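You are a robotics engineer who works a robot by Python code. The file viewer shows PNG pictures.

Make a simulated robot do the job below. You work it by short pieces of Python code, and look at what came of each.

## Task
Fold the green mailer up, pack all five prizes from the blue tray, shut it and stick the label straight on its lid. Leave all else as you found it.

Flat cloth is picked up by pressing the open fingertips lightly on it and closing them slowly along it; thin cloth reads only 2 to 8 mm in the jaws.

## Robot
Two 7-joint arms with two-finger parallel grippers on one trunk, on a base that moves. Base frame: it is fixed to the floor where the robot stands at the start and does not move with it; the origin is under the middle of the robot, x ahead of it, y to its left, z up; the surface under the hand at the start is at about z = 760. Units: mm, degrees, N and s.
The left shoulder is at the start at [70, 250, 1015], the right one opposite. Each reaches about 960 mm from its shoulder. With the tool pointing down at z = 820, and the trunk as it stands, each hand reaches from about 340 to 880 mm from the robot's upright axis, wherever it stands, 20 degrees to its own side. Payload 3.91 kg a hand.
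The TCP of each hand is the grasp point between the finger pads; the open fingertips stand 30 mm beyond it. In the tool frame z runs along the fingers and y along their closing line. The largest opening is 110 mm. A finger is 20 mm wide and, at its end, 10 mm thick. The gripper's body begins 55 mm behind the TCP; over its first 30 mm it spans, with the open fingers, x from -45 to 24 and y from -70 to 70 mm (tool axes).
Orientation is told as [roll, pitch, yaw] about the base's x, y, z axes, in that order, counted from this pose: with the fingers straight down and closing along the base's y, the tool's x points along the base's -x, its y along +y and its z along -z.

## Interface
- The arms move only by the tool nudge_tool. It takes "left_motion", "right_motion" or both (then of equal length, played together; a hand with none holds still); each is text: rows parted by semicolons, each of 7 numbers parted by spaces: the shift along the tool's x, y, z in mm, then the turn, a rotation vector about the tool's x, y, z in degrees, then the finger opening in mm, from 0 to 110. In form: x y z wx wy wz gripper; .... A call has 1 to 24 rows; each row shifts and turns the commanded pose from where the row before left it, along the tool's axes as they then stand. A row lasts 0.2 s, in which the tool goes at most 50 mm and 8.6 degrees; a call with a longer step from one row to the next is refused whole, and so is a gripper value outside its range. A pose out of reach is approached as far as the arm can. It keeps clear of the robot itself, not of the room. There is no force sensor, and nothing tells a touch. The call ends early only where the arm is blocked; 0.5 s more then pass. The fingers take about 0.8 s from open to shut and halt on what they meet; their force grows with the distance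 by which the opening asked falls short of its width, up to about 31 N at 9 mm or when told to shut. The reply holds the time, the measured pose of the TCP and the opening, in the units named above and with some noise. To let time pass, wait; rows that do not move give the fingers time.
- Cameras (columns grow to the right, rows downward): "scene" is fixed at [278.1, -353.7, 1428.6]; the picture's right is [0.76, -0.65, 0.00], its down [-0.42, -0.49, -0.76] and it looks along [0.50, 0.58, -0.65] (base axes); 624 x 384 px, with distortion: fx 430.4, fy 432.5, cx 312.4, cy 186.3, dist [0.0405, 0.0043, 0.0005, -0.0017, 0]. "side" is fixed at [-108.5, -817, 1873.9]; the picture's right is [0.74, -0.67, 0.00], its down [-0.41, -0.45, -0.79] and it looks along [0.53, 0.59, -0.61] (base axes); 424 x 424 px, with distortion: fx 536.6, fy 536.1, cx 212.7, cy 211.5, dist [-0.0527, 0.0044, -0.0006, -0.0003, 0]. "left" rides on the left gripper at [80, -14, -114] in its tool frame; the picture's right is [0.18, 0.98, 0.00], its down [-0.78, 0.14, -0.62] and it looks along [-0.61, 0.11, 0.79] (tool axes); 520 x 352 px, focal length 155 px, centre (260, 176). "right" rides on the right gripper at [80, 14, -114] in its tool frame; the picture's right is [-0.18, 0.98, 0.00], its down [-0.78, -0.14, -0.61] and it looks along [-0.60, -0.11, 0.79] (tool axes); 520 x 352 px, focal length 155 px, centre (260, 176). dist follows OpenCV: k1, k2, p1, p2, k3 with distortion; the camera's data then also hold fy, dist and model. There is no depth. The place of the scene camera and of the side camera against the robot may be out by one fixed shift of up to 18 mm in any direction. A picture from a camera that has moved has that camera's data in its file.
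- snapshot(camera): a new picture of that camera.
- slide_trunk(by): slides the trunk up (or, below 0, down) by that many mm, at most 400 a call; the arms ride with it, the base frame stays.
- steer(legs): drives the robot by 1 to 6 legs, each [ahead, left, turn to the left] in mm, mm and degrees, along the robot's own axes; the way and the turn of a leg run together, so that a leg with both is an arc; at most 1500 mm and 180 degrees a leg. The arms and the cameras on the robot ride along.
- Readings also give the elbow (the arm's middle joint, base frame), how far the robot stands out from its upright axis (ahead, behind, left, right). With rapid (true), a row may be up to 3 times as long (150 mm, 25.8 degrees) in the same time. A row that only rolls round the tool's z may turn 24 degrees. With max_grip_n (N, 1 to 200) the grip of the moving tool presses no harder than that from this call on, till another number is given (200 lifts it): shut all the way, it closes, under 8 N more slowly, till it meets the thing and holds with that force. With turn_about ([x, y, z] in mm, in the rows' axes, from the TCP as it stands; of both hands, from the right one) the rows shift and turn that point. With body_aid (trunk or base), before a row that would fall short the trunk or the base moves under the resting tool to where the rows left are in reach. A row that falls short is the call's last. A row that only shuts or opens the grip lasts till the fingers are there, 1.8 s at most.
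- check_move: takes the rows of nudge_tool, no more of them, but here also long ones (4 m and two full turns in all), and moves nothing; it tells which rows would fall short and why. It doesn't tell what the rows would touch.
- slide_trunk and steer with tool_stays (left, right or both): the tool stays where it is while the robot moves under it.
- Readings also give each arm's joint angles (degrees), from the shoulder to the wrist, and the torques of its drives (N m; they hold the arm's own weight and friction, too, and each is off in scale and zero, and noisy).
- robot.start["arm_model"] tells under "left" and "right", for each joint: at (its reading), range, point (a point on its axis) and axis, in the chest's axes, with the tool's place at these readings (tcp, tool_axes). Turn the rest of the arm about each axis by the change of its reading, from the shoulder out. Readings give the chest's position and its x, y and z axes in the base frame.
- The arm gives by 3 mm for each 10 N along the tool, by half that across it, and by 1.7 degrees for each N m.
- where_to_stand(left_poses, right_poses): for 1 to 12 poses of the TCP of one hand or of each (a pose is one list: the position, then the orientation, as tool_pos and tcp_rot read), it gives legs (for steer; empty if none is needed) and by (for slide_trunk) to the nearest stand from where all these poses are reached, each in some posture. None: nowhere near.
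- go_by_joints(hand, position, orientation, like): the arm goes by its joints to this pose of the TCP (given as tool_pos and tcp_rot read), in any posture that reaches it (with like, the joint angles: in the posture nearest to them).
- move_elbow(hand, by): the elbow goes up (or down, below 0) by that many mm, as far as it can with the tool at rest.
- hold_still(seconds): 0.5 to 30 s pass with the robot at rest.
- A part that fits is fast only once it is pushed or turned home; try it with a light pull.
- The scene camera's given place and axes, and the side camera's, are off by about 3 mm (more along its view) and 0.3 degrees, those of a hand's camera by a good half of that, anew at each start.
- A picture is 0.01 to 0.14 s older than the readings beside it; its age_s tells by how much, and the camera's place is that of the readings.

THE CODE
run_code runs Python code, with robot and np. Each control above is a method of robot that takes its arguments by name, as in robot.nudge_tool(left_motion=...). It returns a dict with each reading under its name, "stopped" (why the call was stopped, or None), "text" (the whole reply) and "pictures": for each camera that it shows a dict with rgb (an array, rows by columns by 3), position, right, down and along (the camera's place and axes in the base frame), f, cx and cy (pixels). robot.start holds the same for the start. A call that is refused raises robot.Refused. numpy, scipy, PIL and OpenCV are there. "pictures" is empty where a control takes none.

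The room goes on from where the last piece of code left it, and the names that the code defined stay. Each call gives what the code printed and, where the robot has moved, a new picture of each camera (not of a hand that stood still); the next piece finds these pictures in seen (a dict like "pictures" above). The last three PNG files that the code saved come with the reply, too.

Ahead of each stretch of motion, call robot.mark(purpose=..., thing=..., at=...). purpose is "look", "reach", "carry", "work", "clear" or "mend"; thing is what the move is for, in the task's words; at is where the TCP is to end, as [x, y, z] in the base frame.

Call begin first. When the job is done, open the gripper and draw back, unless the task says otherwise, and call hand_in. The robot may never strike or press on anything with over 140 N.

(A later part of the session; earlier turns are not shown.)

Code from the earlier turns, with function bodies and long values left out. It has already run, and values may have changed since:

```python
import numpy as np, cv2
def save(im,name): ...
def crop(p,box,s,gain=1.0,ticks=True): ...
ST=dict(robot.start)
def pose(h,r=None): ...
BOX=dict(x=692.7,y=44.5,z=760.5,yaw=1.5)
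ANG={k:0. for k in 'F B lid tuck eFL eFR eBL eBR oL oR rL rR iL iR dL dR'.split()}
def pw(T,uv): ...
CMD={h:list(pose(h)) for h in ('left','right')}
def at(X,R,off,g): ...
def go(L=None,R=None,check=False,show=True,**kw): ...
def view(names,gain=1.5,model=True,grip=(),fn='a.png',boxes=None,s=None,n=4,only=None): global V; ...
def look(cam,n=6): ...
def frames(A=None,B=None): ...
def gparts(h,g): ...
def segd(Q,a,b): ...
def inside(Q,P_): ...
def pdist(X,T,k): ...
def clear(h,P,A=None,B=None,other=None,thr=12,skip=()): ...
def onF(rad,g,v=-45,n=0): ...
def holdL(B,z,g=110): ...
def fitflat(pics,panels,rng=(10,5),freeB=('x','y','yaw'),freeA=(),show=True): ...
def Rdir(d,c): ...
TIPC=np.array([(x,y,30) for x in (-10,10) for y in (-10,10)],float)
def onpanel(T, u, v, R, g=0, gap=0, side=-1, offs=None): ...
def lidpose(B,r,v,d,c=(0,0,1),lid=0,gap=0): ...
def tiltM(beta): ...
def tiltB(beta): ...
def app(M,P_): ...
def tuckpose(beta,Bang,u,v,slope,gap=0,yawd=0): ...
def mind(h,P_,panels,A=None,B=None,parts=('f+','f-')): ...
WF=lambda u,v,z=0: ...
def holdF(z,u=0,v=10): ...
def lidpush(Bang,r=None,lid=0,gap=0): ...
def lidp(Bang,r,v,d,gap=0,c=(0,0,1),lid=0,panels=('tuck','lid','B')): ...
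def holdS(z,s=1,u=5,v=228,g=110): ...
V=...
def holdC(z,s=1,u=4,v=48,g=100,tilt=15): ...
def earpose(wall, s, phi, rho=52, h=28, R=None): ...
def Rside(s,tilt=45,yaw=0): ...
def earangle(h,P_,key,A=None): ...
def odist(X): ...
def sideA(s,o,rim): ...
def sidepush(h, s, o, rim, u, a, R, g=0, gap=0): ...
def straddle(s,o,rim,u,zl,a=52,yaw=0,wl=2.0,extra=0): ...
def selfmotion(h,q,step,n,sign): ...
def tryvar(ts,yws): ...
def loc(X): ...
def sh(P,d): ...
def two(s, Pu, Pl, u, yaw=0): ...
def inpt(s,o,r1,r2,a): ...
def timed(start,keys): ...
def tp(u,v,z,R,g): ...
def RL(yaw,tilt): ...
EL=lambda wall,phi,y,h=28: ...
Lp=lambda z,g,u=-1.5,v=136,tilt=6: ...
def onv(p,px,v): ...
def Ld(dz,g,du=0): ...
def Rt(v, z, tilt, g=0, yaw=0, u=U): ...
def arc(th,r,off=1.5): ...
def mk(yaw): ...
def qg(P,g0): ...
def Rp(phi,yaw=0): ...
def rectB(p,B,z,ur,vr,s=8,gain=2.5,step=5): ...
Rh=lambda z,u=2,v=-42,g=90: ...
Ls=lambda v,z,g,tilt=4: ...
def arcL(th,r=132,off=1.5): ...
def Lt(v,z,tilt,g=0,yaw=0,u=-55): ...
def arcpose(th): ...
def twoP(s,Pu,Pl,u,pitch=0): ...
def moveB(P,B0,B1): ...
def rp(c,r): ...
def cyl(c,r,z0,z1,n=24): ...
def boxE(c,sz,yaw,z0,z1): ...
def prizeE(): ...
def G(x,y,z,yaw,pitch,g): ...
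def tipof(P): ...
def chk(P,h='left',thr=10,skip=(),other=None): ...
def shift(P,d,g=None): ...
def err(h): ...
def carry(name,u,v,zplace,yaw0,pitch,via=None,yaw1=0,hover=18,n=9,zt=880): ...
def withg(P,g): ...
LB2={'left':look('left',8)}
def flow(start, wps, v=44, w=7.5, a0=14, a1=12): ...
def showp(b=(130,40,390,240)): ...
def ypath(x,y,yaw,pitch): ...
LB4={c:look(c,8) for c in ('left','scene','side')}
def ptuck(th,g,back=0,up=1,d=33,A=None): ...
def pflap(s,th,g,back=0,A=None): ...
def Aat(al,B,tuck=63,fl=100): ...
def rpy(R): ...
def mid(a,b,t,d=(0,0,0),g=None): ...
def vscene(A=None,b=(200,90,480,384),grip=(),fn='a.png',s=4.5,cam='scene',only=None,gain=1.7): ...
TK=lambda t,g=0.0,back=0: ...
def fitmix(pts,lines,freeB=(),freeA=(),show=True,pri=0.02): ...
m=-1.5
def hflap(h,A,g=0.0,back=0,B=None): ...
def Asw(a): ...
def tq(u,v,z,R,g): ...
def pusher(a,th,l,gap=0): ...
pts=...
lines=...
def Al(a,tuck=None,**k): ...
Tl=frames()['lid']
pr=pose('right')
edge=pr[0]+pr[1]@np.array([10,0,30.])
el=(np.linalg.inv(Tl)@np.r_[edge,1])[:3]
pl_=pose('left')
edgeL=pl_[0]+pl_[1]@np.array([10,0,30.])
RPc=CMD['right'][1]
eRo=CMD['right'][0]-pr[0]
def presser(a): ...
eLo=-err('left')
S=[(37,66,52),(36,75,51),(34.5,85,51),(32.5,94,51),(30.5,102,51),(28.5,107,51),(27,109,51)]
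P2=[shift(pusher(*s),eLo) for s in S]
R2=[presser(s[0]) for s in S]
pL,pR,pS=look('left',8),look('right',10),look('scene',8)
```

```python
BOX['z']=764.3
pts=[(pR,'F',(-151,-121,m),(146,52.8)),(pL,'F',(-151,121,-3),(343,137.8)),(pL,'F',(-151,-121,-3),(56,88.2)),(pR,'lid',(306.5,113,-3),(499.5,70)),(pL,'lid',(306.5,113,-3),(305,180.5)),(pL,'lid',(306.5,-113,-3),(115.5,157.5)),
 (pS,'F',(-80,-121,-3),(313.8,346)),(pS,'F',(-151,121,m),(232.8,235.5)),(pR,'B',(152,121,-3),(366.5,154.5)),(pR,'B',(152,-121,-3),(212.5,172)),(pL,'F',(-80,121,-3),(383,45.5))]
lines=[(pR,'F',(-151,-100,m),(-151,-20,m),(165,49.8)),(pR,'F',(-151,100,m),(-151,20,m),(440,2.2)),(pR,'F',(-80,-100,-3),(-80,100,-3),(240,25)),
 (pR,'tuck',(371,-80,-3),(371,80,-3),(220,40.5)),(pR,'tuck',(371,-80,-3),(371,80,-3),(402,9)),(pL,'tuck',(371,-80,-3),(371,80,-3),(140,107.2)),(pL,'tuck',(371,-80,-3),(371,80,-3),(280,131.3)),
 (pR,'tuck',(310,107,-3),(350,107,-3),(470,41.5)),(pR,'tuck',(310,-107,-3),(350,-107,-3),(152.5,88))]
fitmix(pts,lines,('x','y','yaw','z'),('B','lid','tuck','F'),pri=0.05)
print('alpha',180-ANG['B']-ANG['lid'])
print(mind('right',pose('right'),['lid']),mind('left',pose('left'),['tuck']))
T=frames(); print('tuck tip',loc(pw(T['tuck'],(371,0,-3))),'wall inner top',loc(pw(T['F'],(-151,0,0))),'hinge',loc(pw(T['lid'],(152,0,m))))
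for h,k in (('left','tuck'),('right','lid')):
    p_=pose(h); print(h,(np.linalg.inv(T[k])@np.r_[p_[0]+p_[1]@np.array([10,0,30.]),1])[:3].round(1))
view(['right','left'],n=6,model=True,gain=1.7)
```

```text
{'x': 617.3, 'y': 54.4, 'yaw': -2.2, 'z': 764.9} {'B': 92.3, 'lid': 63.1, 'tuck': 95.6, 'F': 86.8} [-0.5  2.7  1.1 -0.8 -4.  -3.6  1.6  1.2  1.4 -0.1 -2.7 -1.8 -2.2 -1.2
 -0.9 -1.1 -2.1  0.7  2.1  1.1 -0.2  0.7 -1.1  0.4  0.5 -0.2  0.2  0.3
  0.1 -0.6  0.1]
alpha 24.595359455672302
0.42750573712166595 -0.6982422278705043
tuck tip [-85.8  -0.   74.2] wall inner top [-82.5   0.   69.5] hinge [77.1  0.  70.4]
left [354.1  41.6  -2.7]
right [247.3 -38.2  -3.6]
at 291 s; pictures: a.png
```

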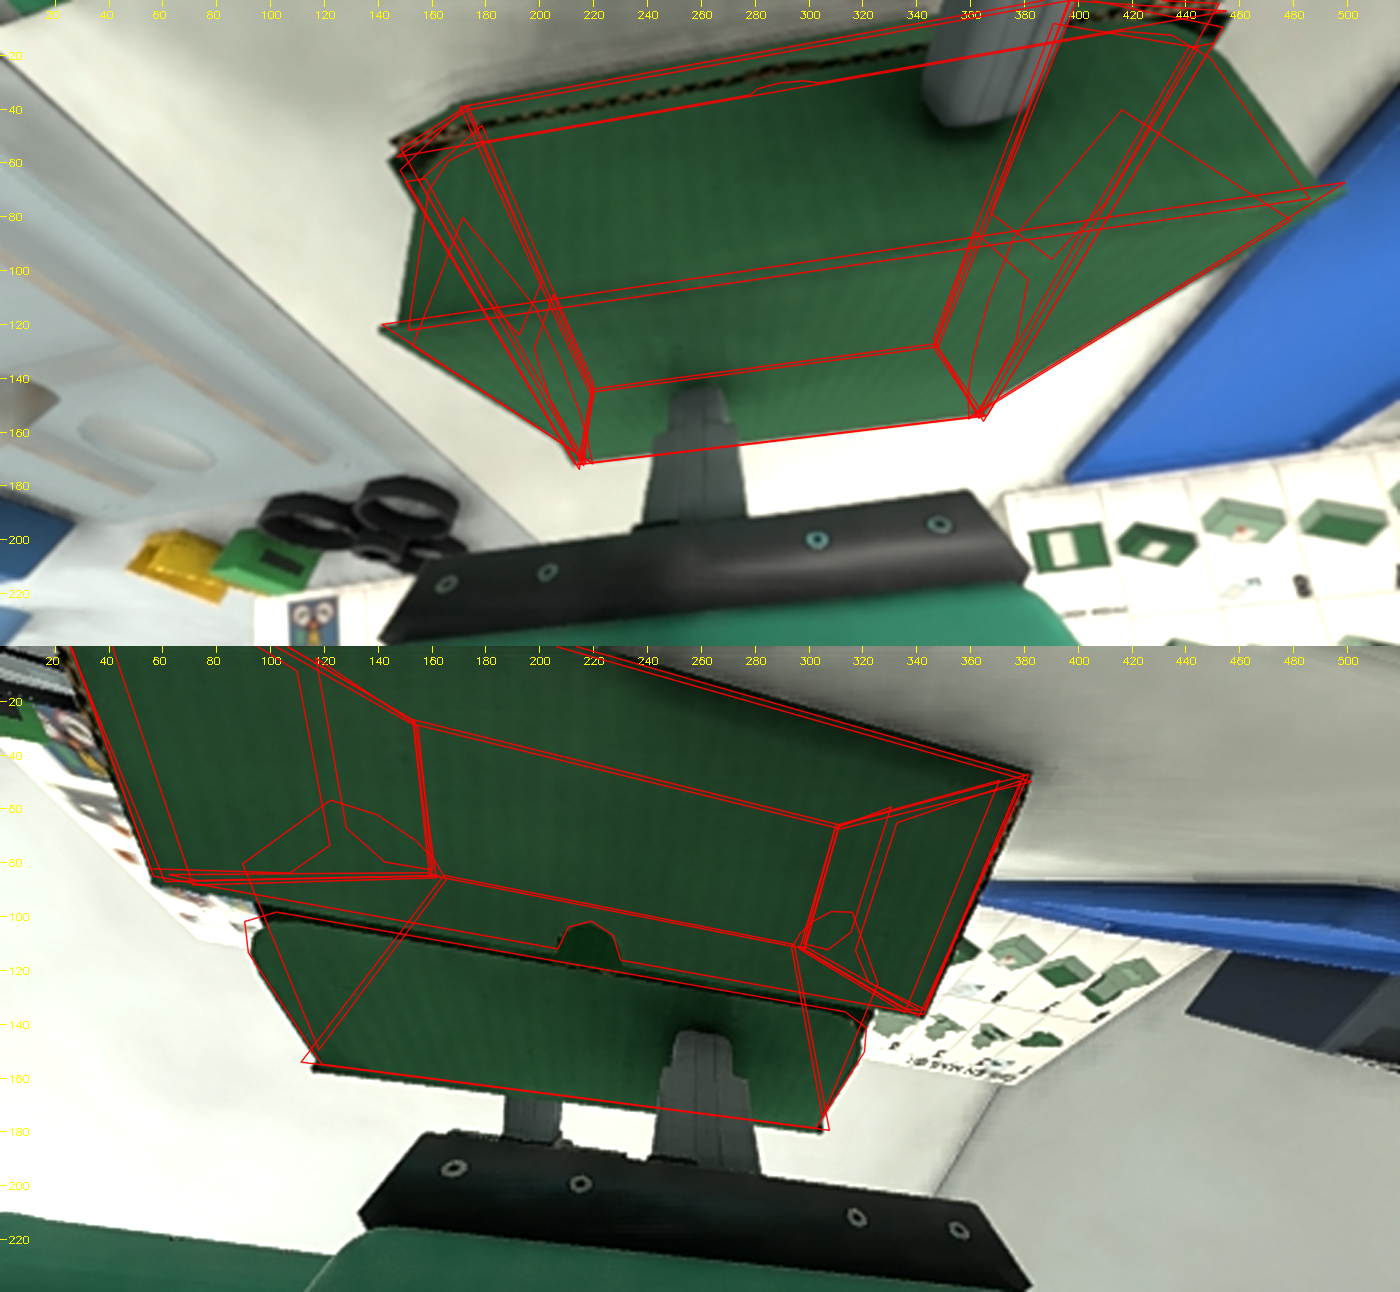

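```python
l0=CMD['left']; r0=CMD['right']
P2=[shift(l0,(3,-7,0.7)),shift(l0,(6.5,-16,1.2))]; R2=[shift(r0,(-0.5,0.5,0.5)),shift(r0,(-1,1,1.0))]
robot.mark(purpose='work',thing='tuck the flap in and shut the mailer lid',at=P2[-1][0].round().tolist())
go(L=P2,R=R2)
pL,pR,pS=look('left',8),look('right',10),look('scene',8)
save(np.vstack([crop(pR,(130,10,310,90),7.5,2.6),crop(pR,(340,0,520,80),7.5,2.6)]),'a.png')
save(np.vstack([crop(pL,(55,75,235,170),7.5,2.6),crop(pL,(200,95,380,190),7.5,2.6)]),'b.png')
```

```text
t 291.8 stopped None
 l [518.9, 83.5, 869.2] [-0.1, -83.1, 0.6] g0.0 q[41, 36, -100, 125, -47, -96, 96] err [1.  0.4 1.6] [-0.  -0.1  0.3]
 r [608.2, 15.7, 909.8] [-0.1, -15.4, 0.5] g0.2 q[58, 12, -70, 101, 45, -103, 75] err [-0.2 -2.6 -0.5] [-0.1 -0.4  0.1]
at 292 s; pictures: scene, left, side, a.png, b.png
```

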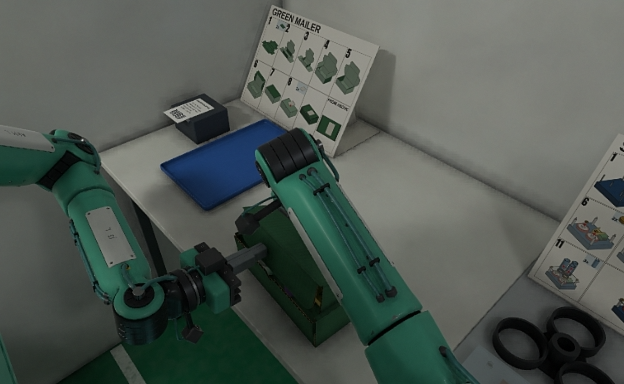

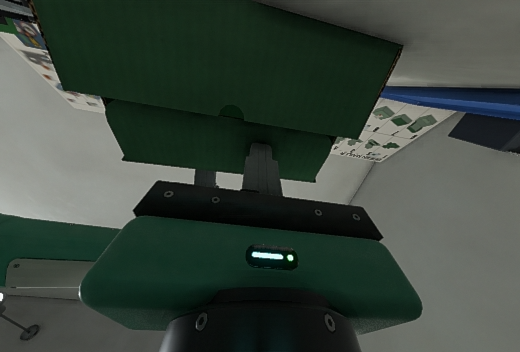

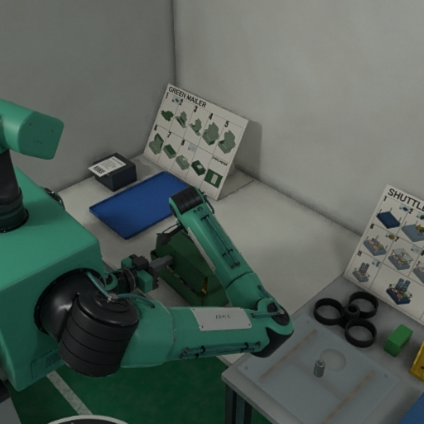

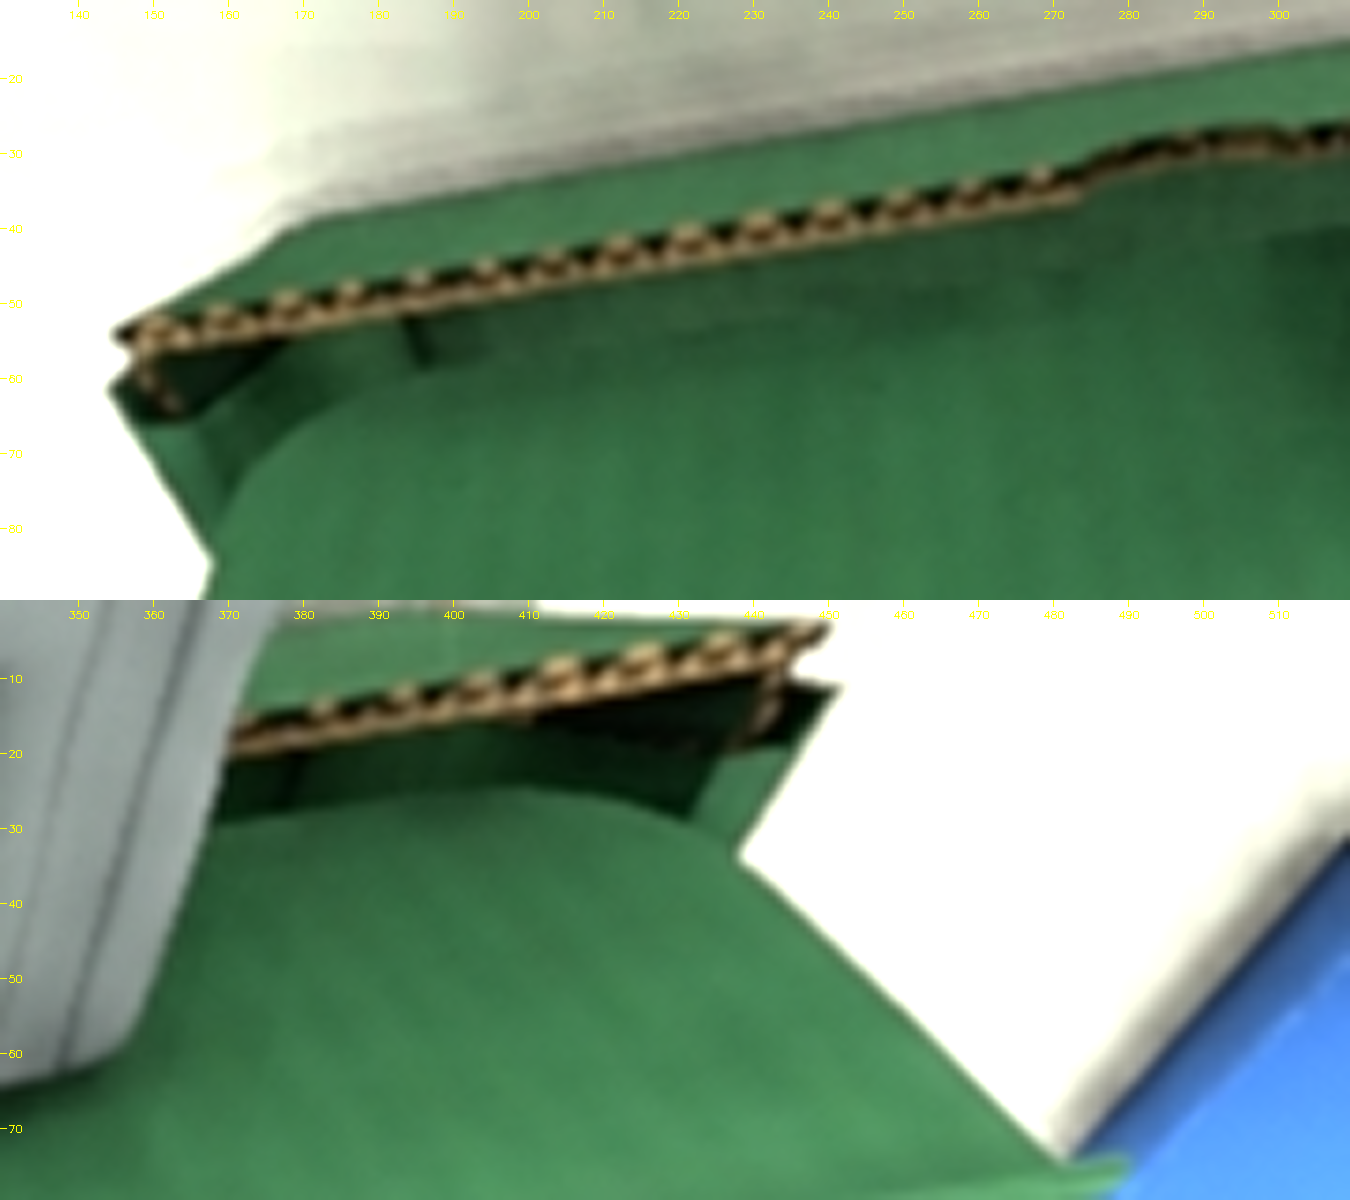

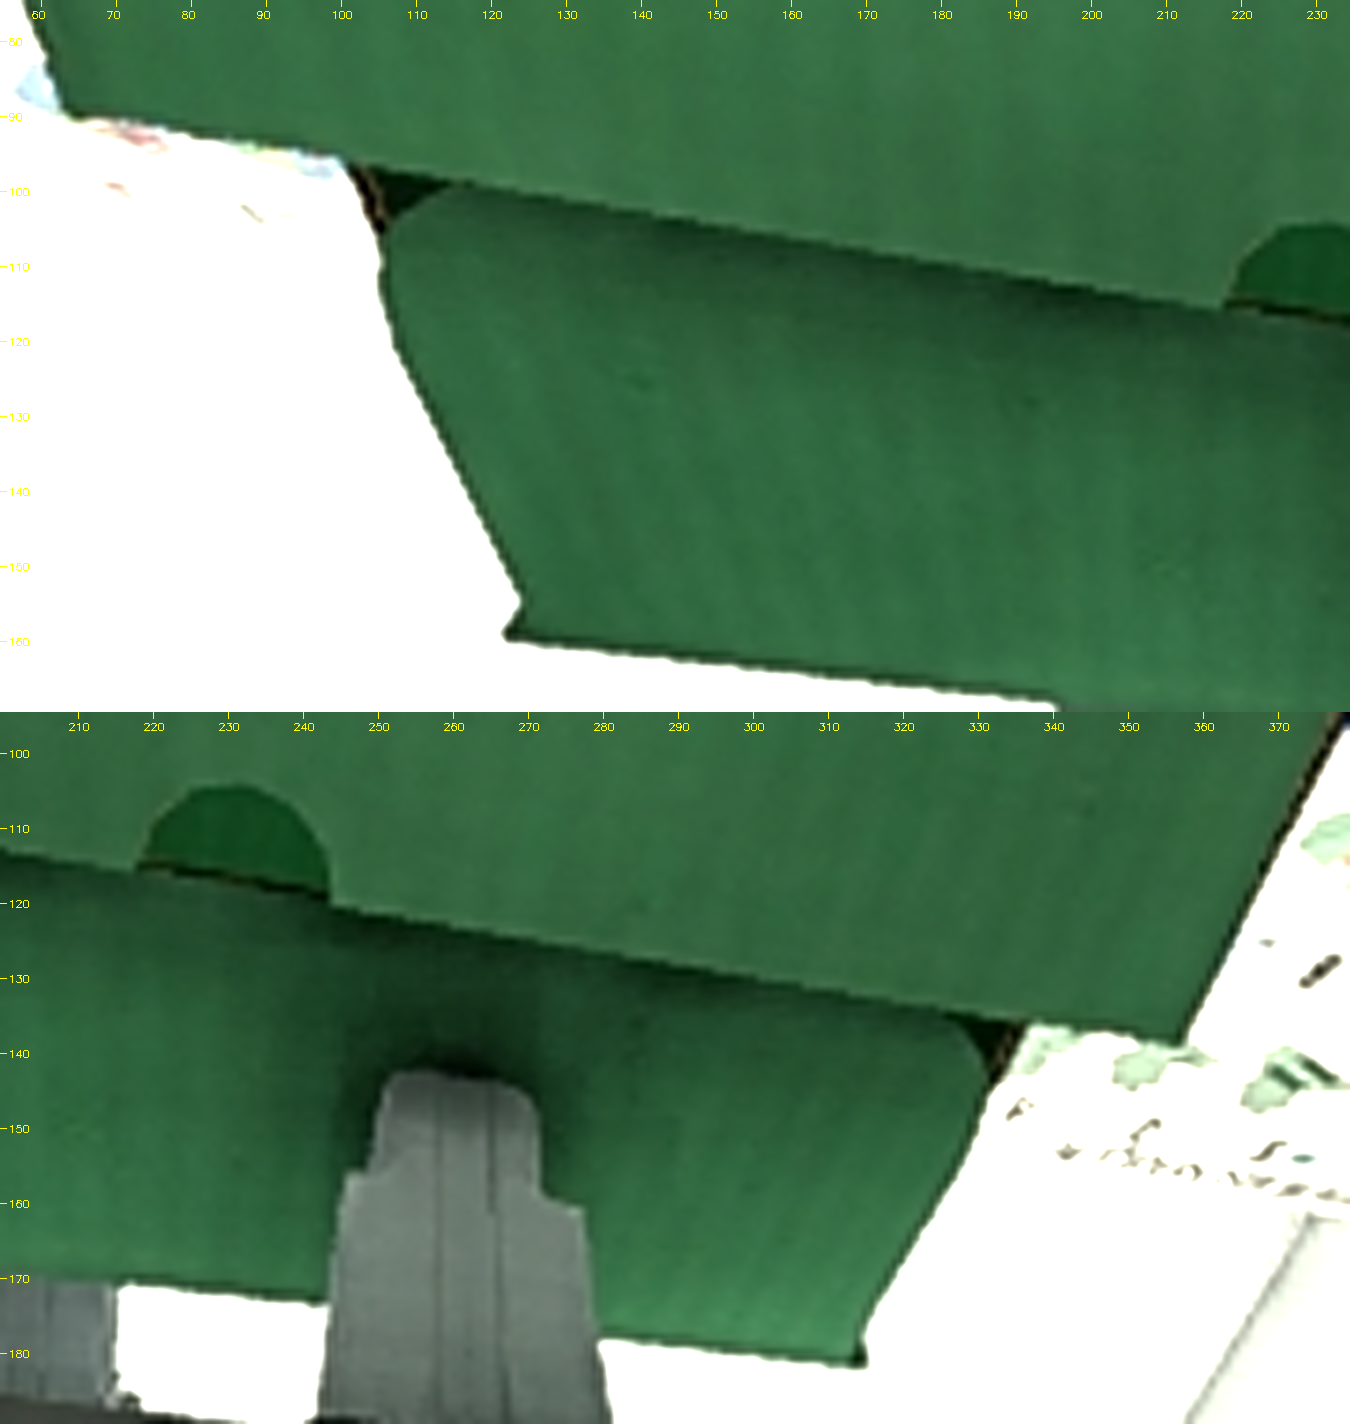

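```python
pts=[(pR,'F',(-151,-121,m),(146,54.8)),(pR,'F',(-151,121,m),(448.5,4)),(pL,'F',(-151,121,-3),(357.5,139)),(pL,'F',(-151,-121,-3),(63,89.8)),(pR,'lid',(306.5,113,-3),(490,74.5)),(pL,'lid',(306.5,113,-3),(315,181.7)),(pL,'lid',(306.5,-113,-3),(121.5,159.8))]
lines=[(pR,'F',(-80,-100,-3),(-80,100,-3),(240,27)),(pR,'tuck',(371,-80,-3),(371,80,-3),(220,54)),(pR,'tuck',(371,-80,-3),(371,80,-3),(385,27)),(pL,'tuck',(371,-80,-3),(371,80,-3),(231,117.8))]
fitmix(pts,lines,('x','y','yaw'),('lid','tuck'),pri=0.1)
a_now=180-ANG['B']-ANG['lid']; print(a_now)
Tl=frames()['lid']; pr=pose('right'); edge=pr[0]+pr[1]@np.array([10,0,30.]); el=(np.linalg.inv(Tl)@np.r_[edge,1])[:3]; print('right contact',el)
RPc=CMD['right'][1]; eRo=CMD['right'][0]-pr[0]
l0=CMD['left']
als=[a_now-2,a_now-5,17,15,14]
R2=[presser(a) for a in als]; P2=[shift(l0,(-0.5,0,-4)),shift(l0,(-1.5,0,-9)),shift(l0,(-3,0,-12)),shift(l0,(-12,0,-11)),shift(l0,(-26,0,-8))]
print([tipof(p).round(1) for p in R2])
robot.mark(purpose='work',thing='tuck the flap in and shut the mailer lid',at=R2[-1][0].round().tolist())
go(L=P2,R=R2); ANG.update(Al(14,94))
view(['right','left'],n=6,model=False,gain=2)
vscene(fn='b.png')
```

```text
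{'x': 619.0, 'y': 51.9, 'yaw': -2.3} {'lid': 63.2, 'tuck': 102.3} [ 0.3  3.   0.9  1.6  3.2  0.2 -3.  -3.3  0.2  0.6  2.8  1.  -1.  -0.8
  0.3 -0.2  0.2 -0.1]
24.50974958579203
right contact [249.90196996 -36.77075034  -4.00932482]
[array([615. ,  18.3, 878.4]), array([613. ,  18.4, 873.6]), array([611.6,  18.5, 869.6]), array([610.5,  18.5, 866.3]), array([610. ,  18.5, 864.7])]
t 293.2 stopped None
 l [492.5, 80.7, 860.6] [-1.0, -83.1, 1.2] g0.0 q[39, 36, -102, 126, -50, -98, 96] err [ 0.6 -2.4  1. ] [-0.1 -0.1  0. ]
 r [602.4, 16.9, 894.1] [0.1, -15.4, 0.5] g0.2 q[57, 12, -71, 101, 44, -102, 75] err [ 0.1 -1.6  0.5] [ 0.1 -0.4  0.1]
at 293 s; pictures: scene, right, left, side, a.png, b.png
```

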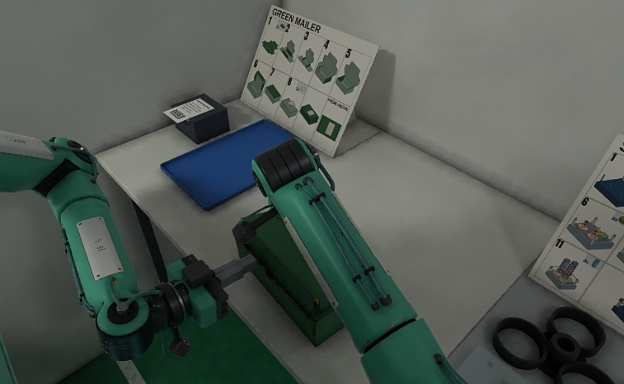

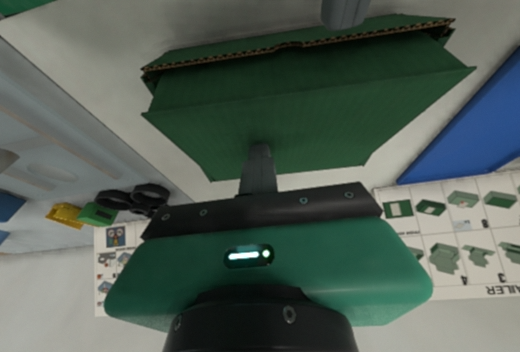

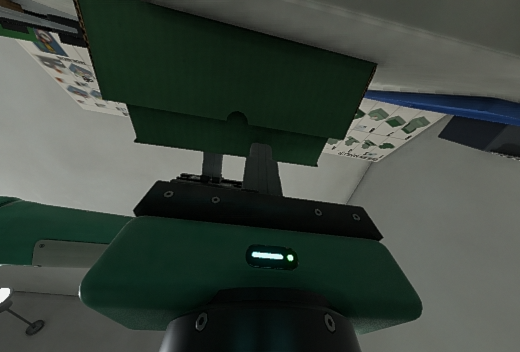

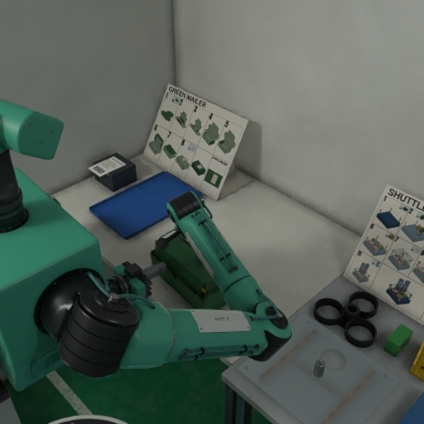

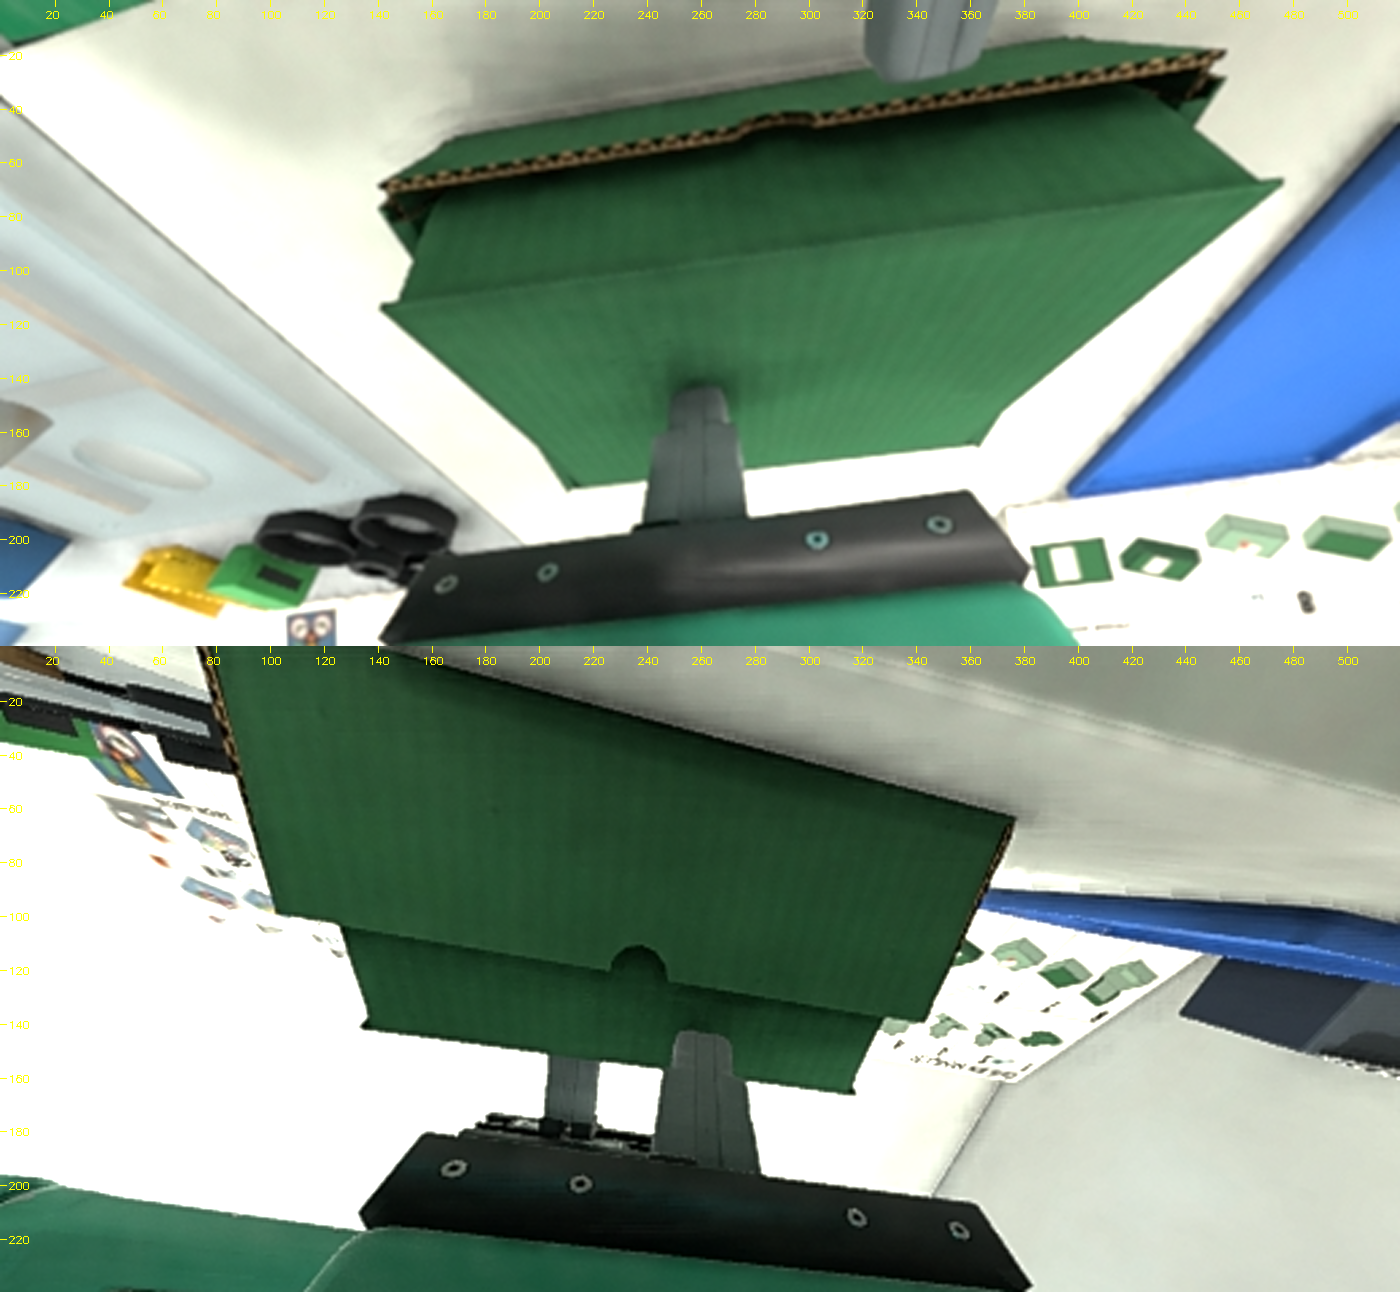

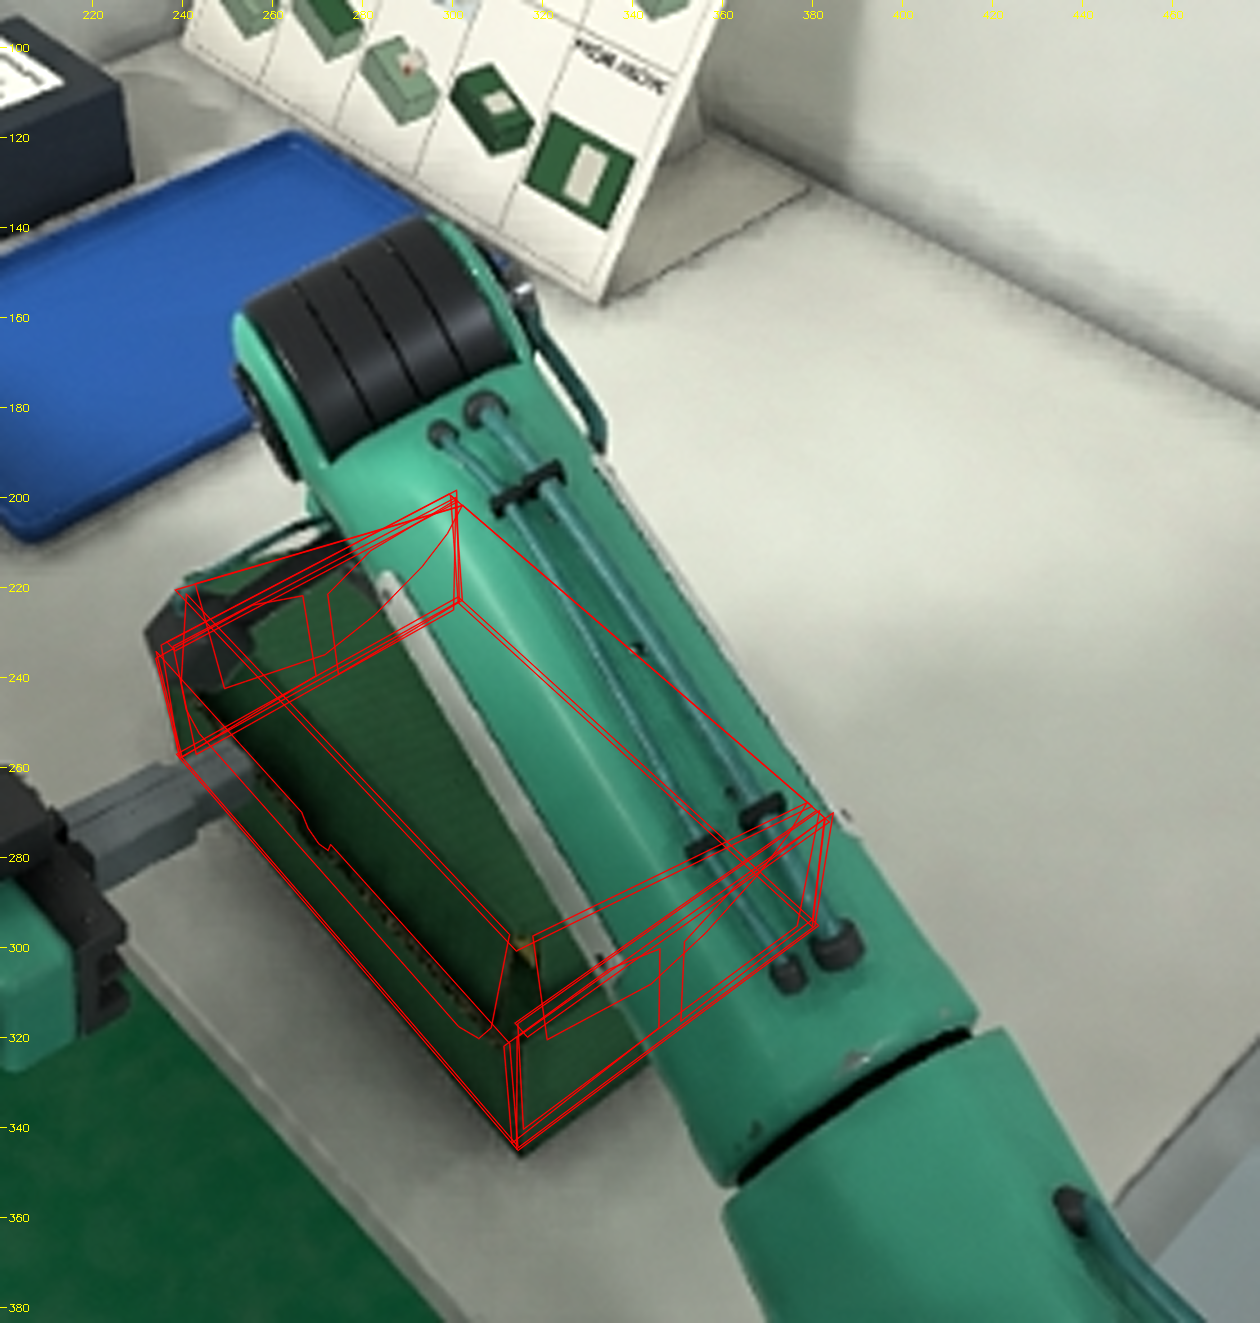

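```python
R2=[presser(a) for a in (11,7,3.5,0.8,-0.3)]
print([tipof(p).round(1) for p in R2])
robot.mark(purpose='work',thing='press the mailer lid shut',at=R2[-1][0].round().tolist())
go(R=R2); ANG.update(Al(0,88)); print(ST['right_joint torques'])
view(['right','left'],n=6,model=False,gain=2)
vscene(fn='b.png')
```

```text
[array([608.8,  18.6, 859.7]), array([607.5,  18.6, 852.9]), array([606.8,  18.7, 846.9]), array([606.5,  18.7, 842.3]), array([606.5,  18.7, 840.4])]
t 294.5 stopped None
 l [493.0, 80.7, 860.7] [-0.8, -83.1, 1.0] g0.0 q[39, 36, -102, 126, -50, -98, 96] err [ 1.1 -2.4  1.1] [-0.1 -0.1  0. ]
 r [597.7, 18.6, 870.3] [0.2, -15.3, 0.4] g0.2 q[55, 12, -72, 101, 42, -100, 75] err [-1.  -0.   0.9] [ 0.2 -0.3  0.1]
[18.9, -1.37, 6.76, 4.91, 0.0, -0.04, 0.07]
at 295 s; pictures: scene, right, side, a.png, b.png
```

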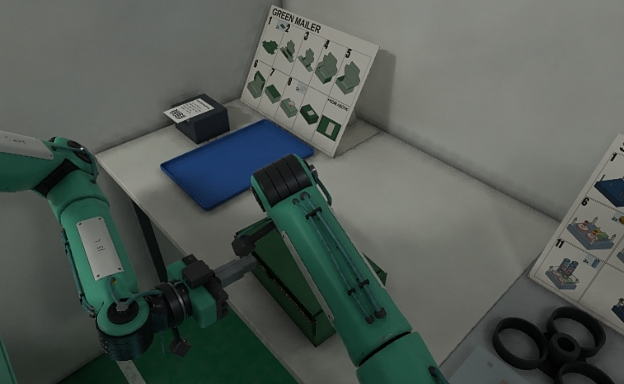

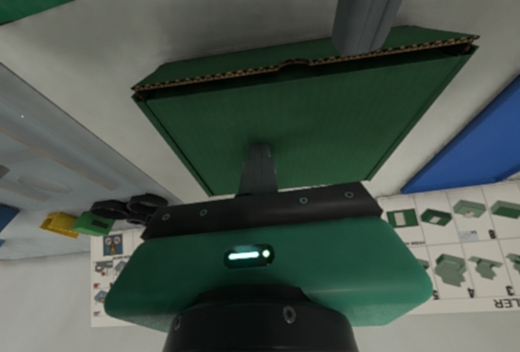

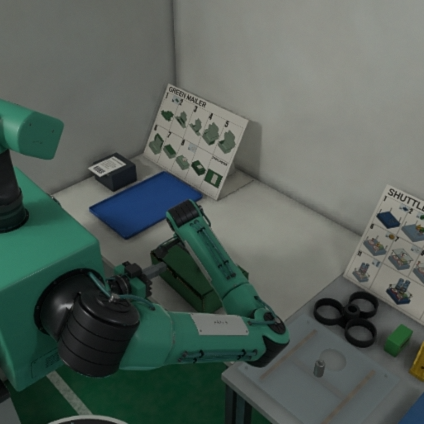

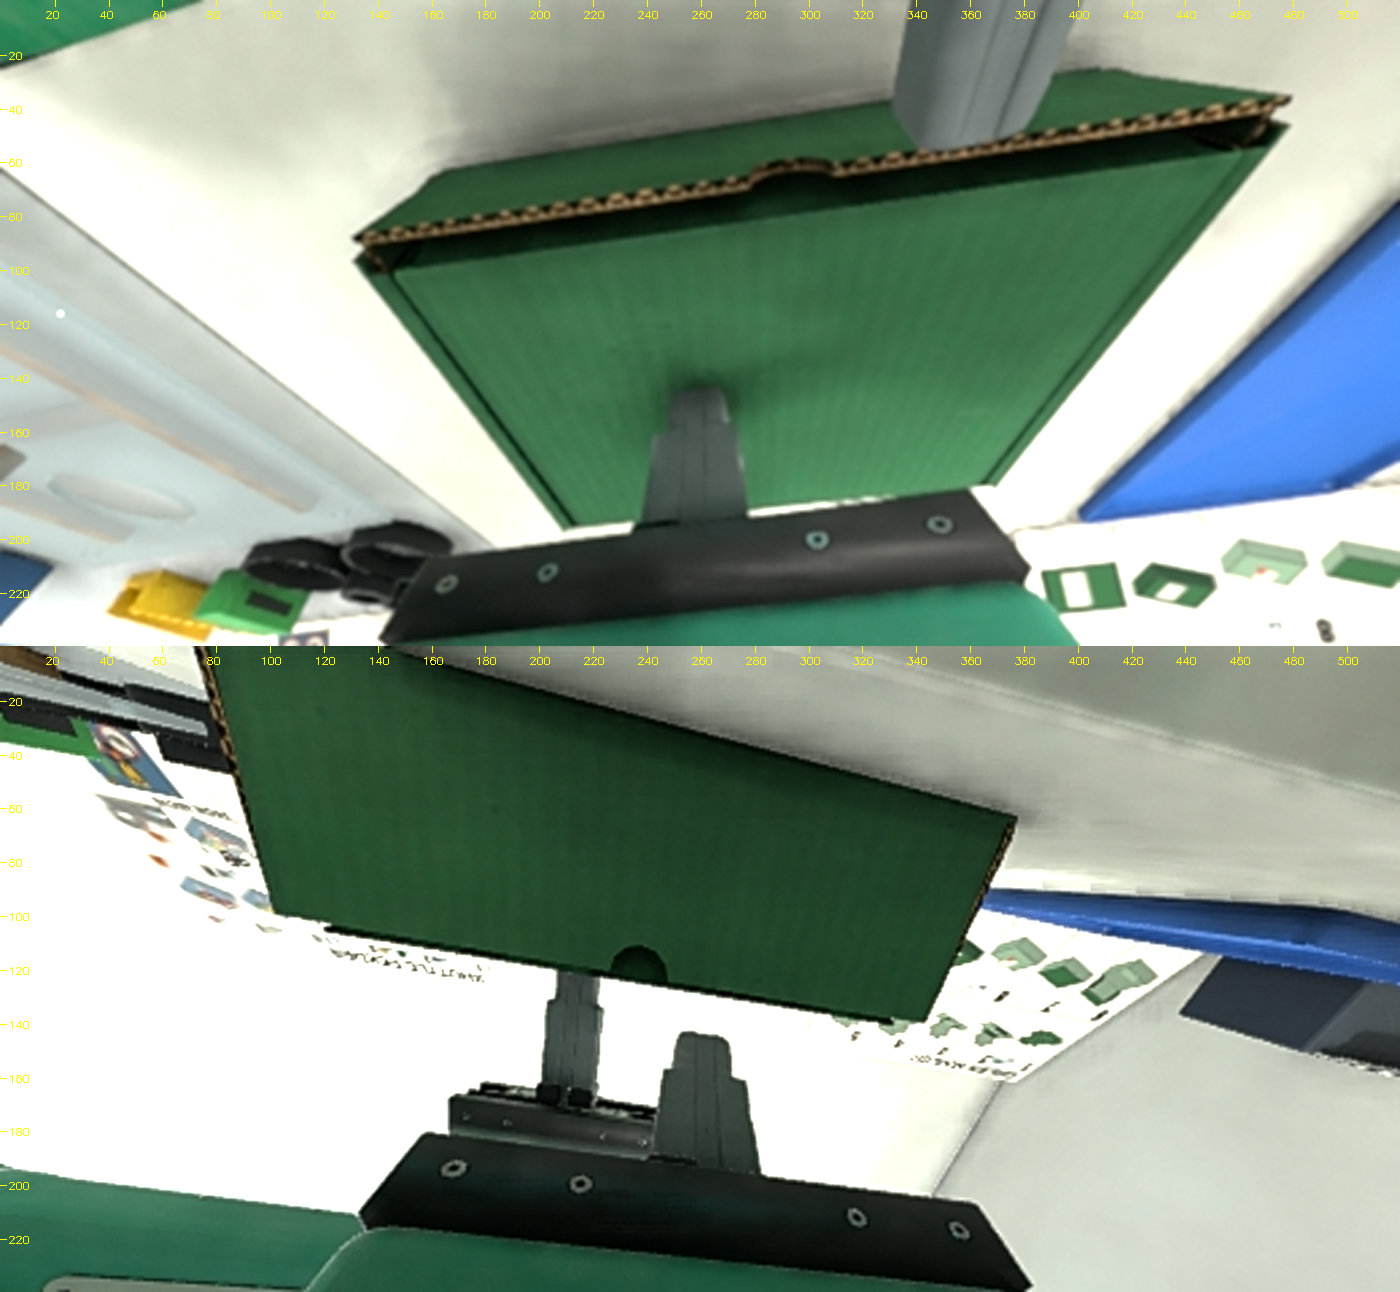

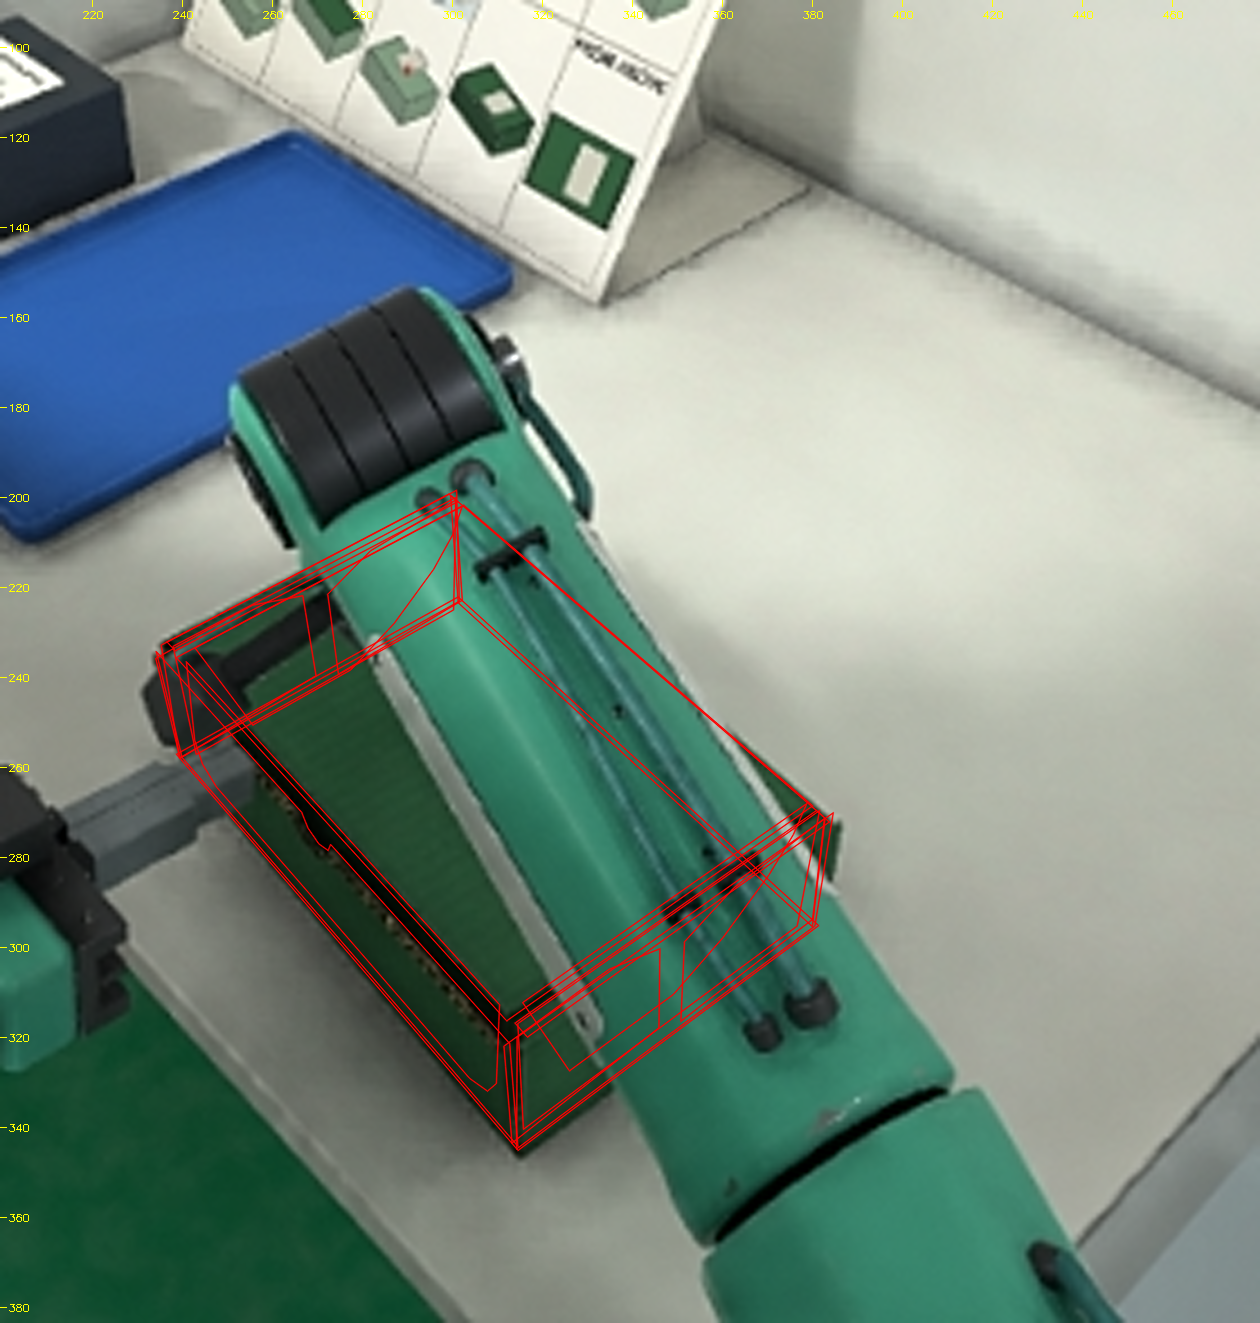

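```python
r0=CMD['right']
R2=[shift(r0,(0,0,-2)),shift(r0,(0,0,-3.5))]
robot.mark(purpose='work',thing='press the mailer lid shut',at=R2[-1][0].round().tolist())
go(R=R2); print(ST['right_joint torques'], tipof(pose('right')))
view(['right','left'],n=6,model=False,gain=2)
CL={c:look(c,8) for c in ('left','right','scene')}
```

```text
t 295.2 stopped None
 l [492.8, 80.7, 860.8] [-0.8, -83.2, 1.0] g0.0 q[39, 36, -102, 126, -50, -98, 96] err [ 0.9 -2.4  1.2] [-0.1 -0.2  0. ]
 r [598.5, 17.9, 868.0] [0.0, -15.0, 0.6] g0.2 q[55, 12, -72, 100, 42, -100, 75] err [-0.2 -0.7  2.1] [-0.   0.   0.2]
[20.84, -2.96, 7.51, 4.47, -0.47, 0.38, 0.05] [606.26414562  17.98130891 839.02222521]
at 295 s; pictures: scene, right, side, a.png
```

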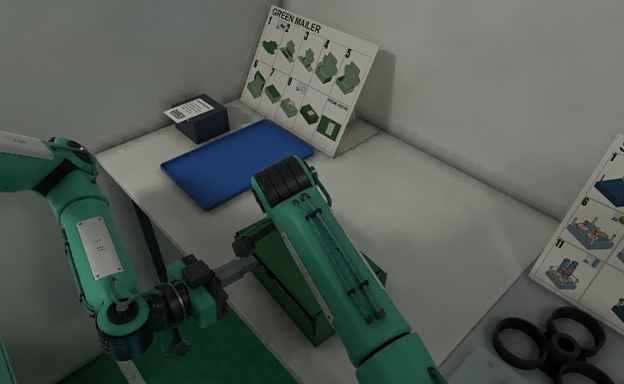

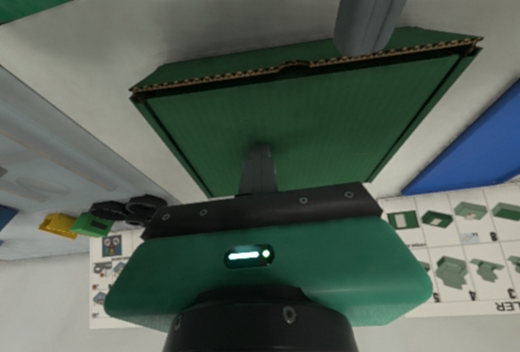

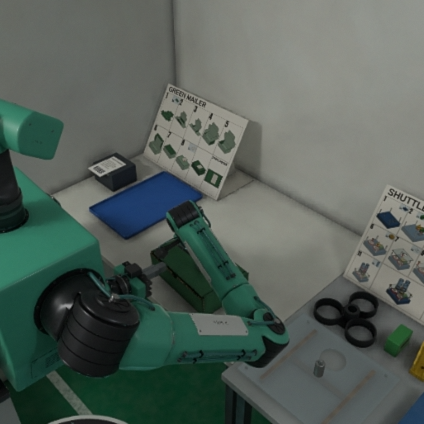

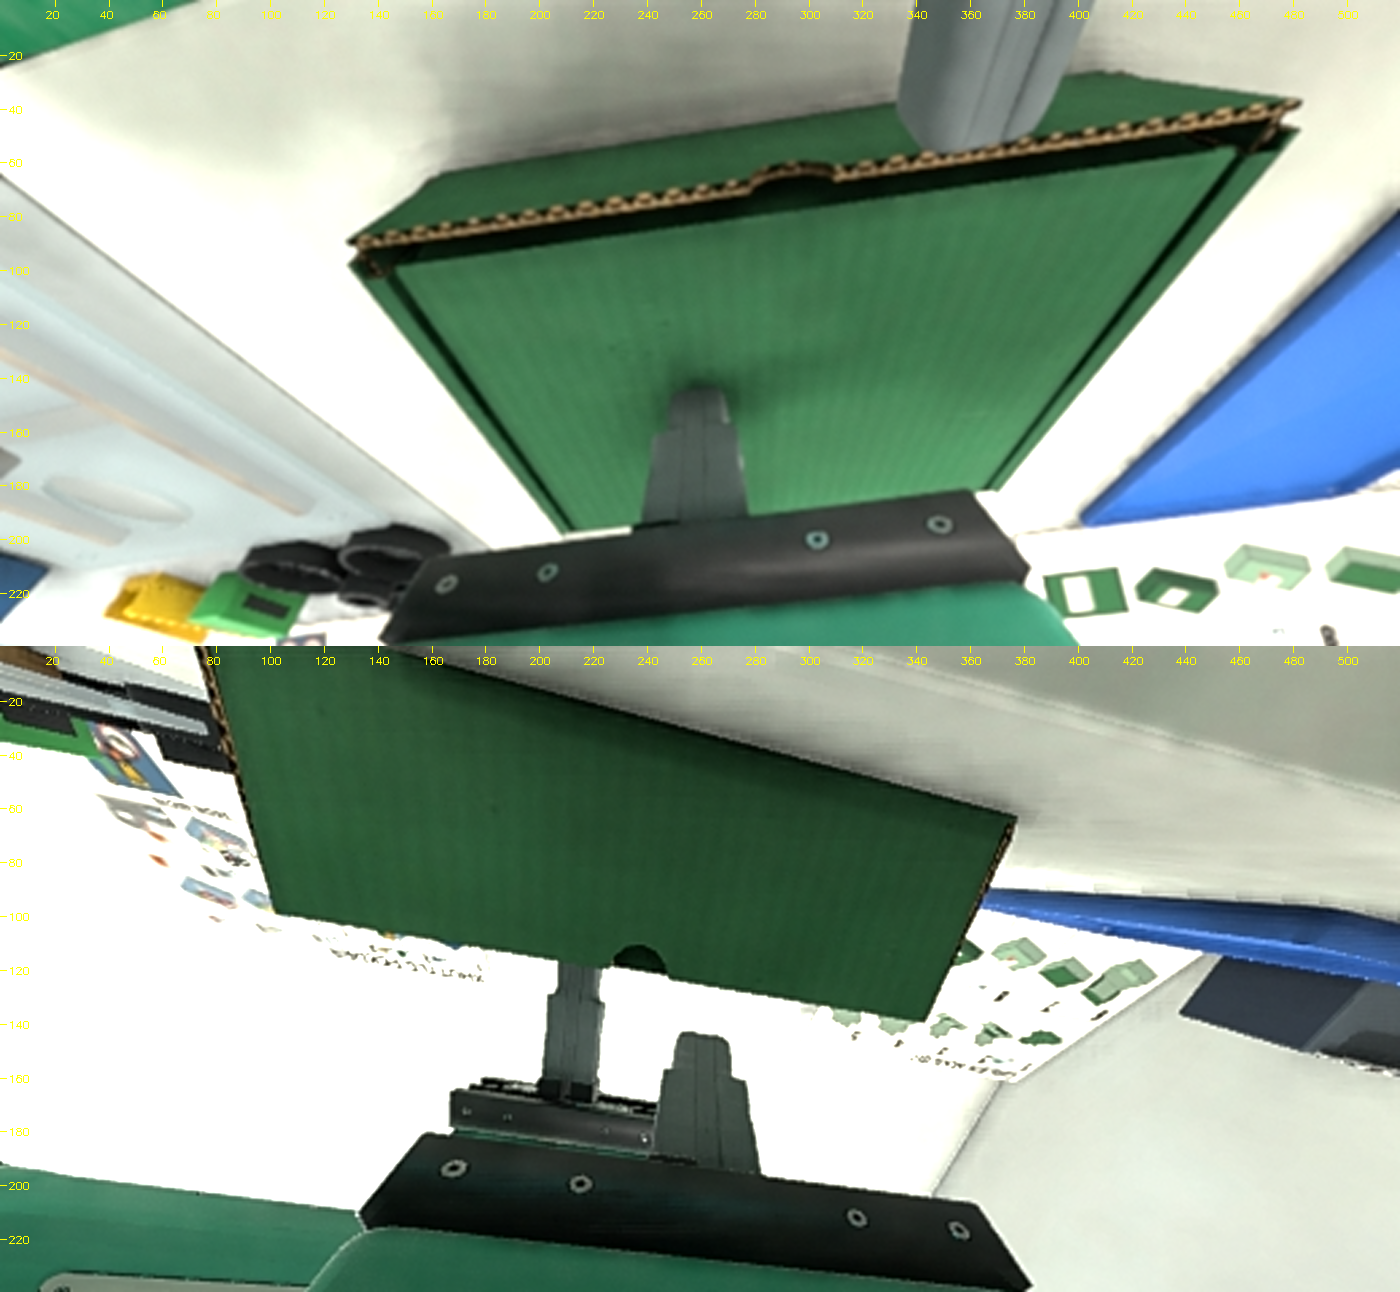

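```python
S4=LB4['scene']; D4=LB4['side']
save(np.hstack([crop(S4,(155,85,235,150),9,1.5)[:585],crop(D4,(80,145,145,197),11.25,1.5)[:585]]),'a.png')
save(crop(LB2['left'],(310,30,520,240),6,1.3),'b.png')
```

```text
at 295 s; pictures: a.png, b.png
```

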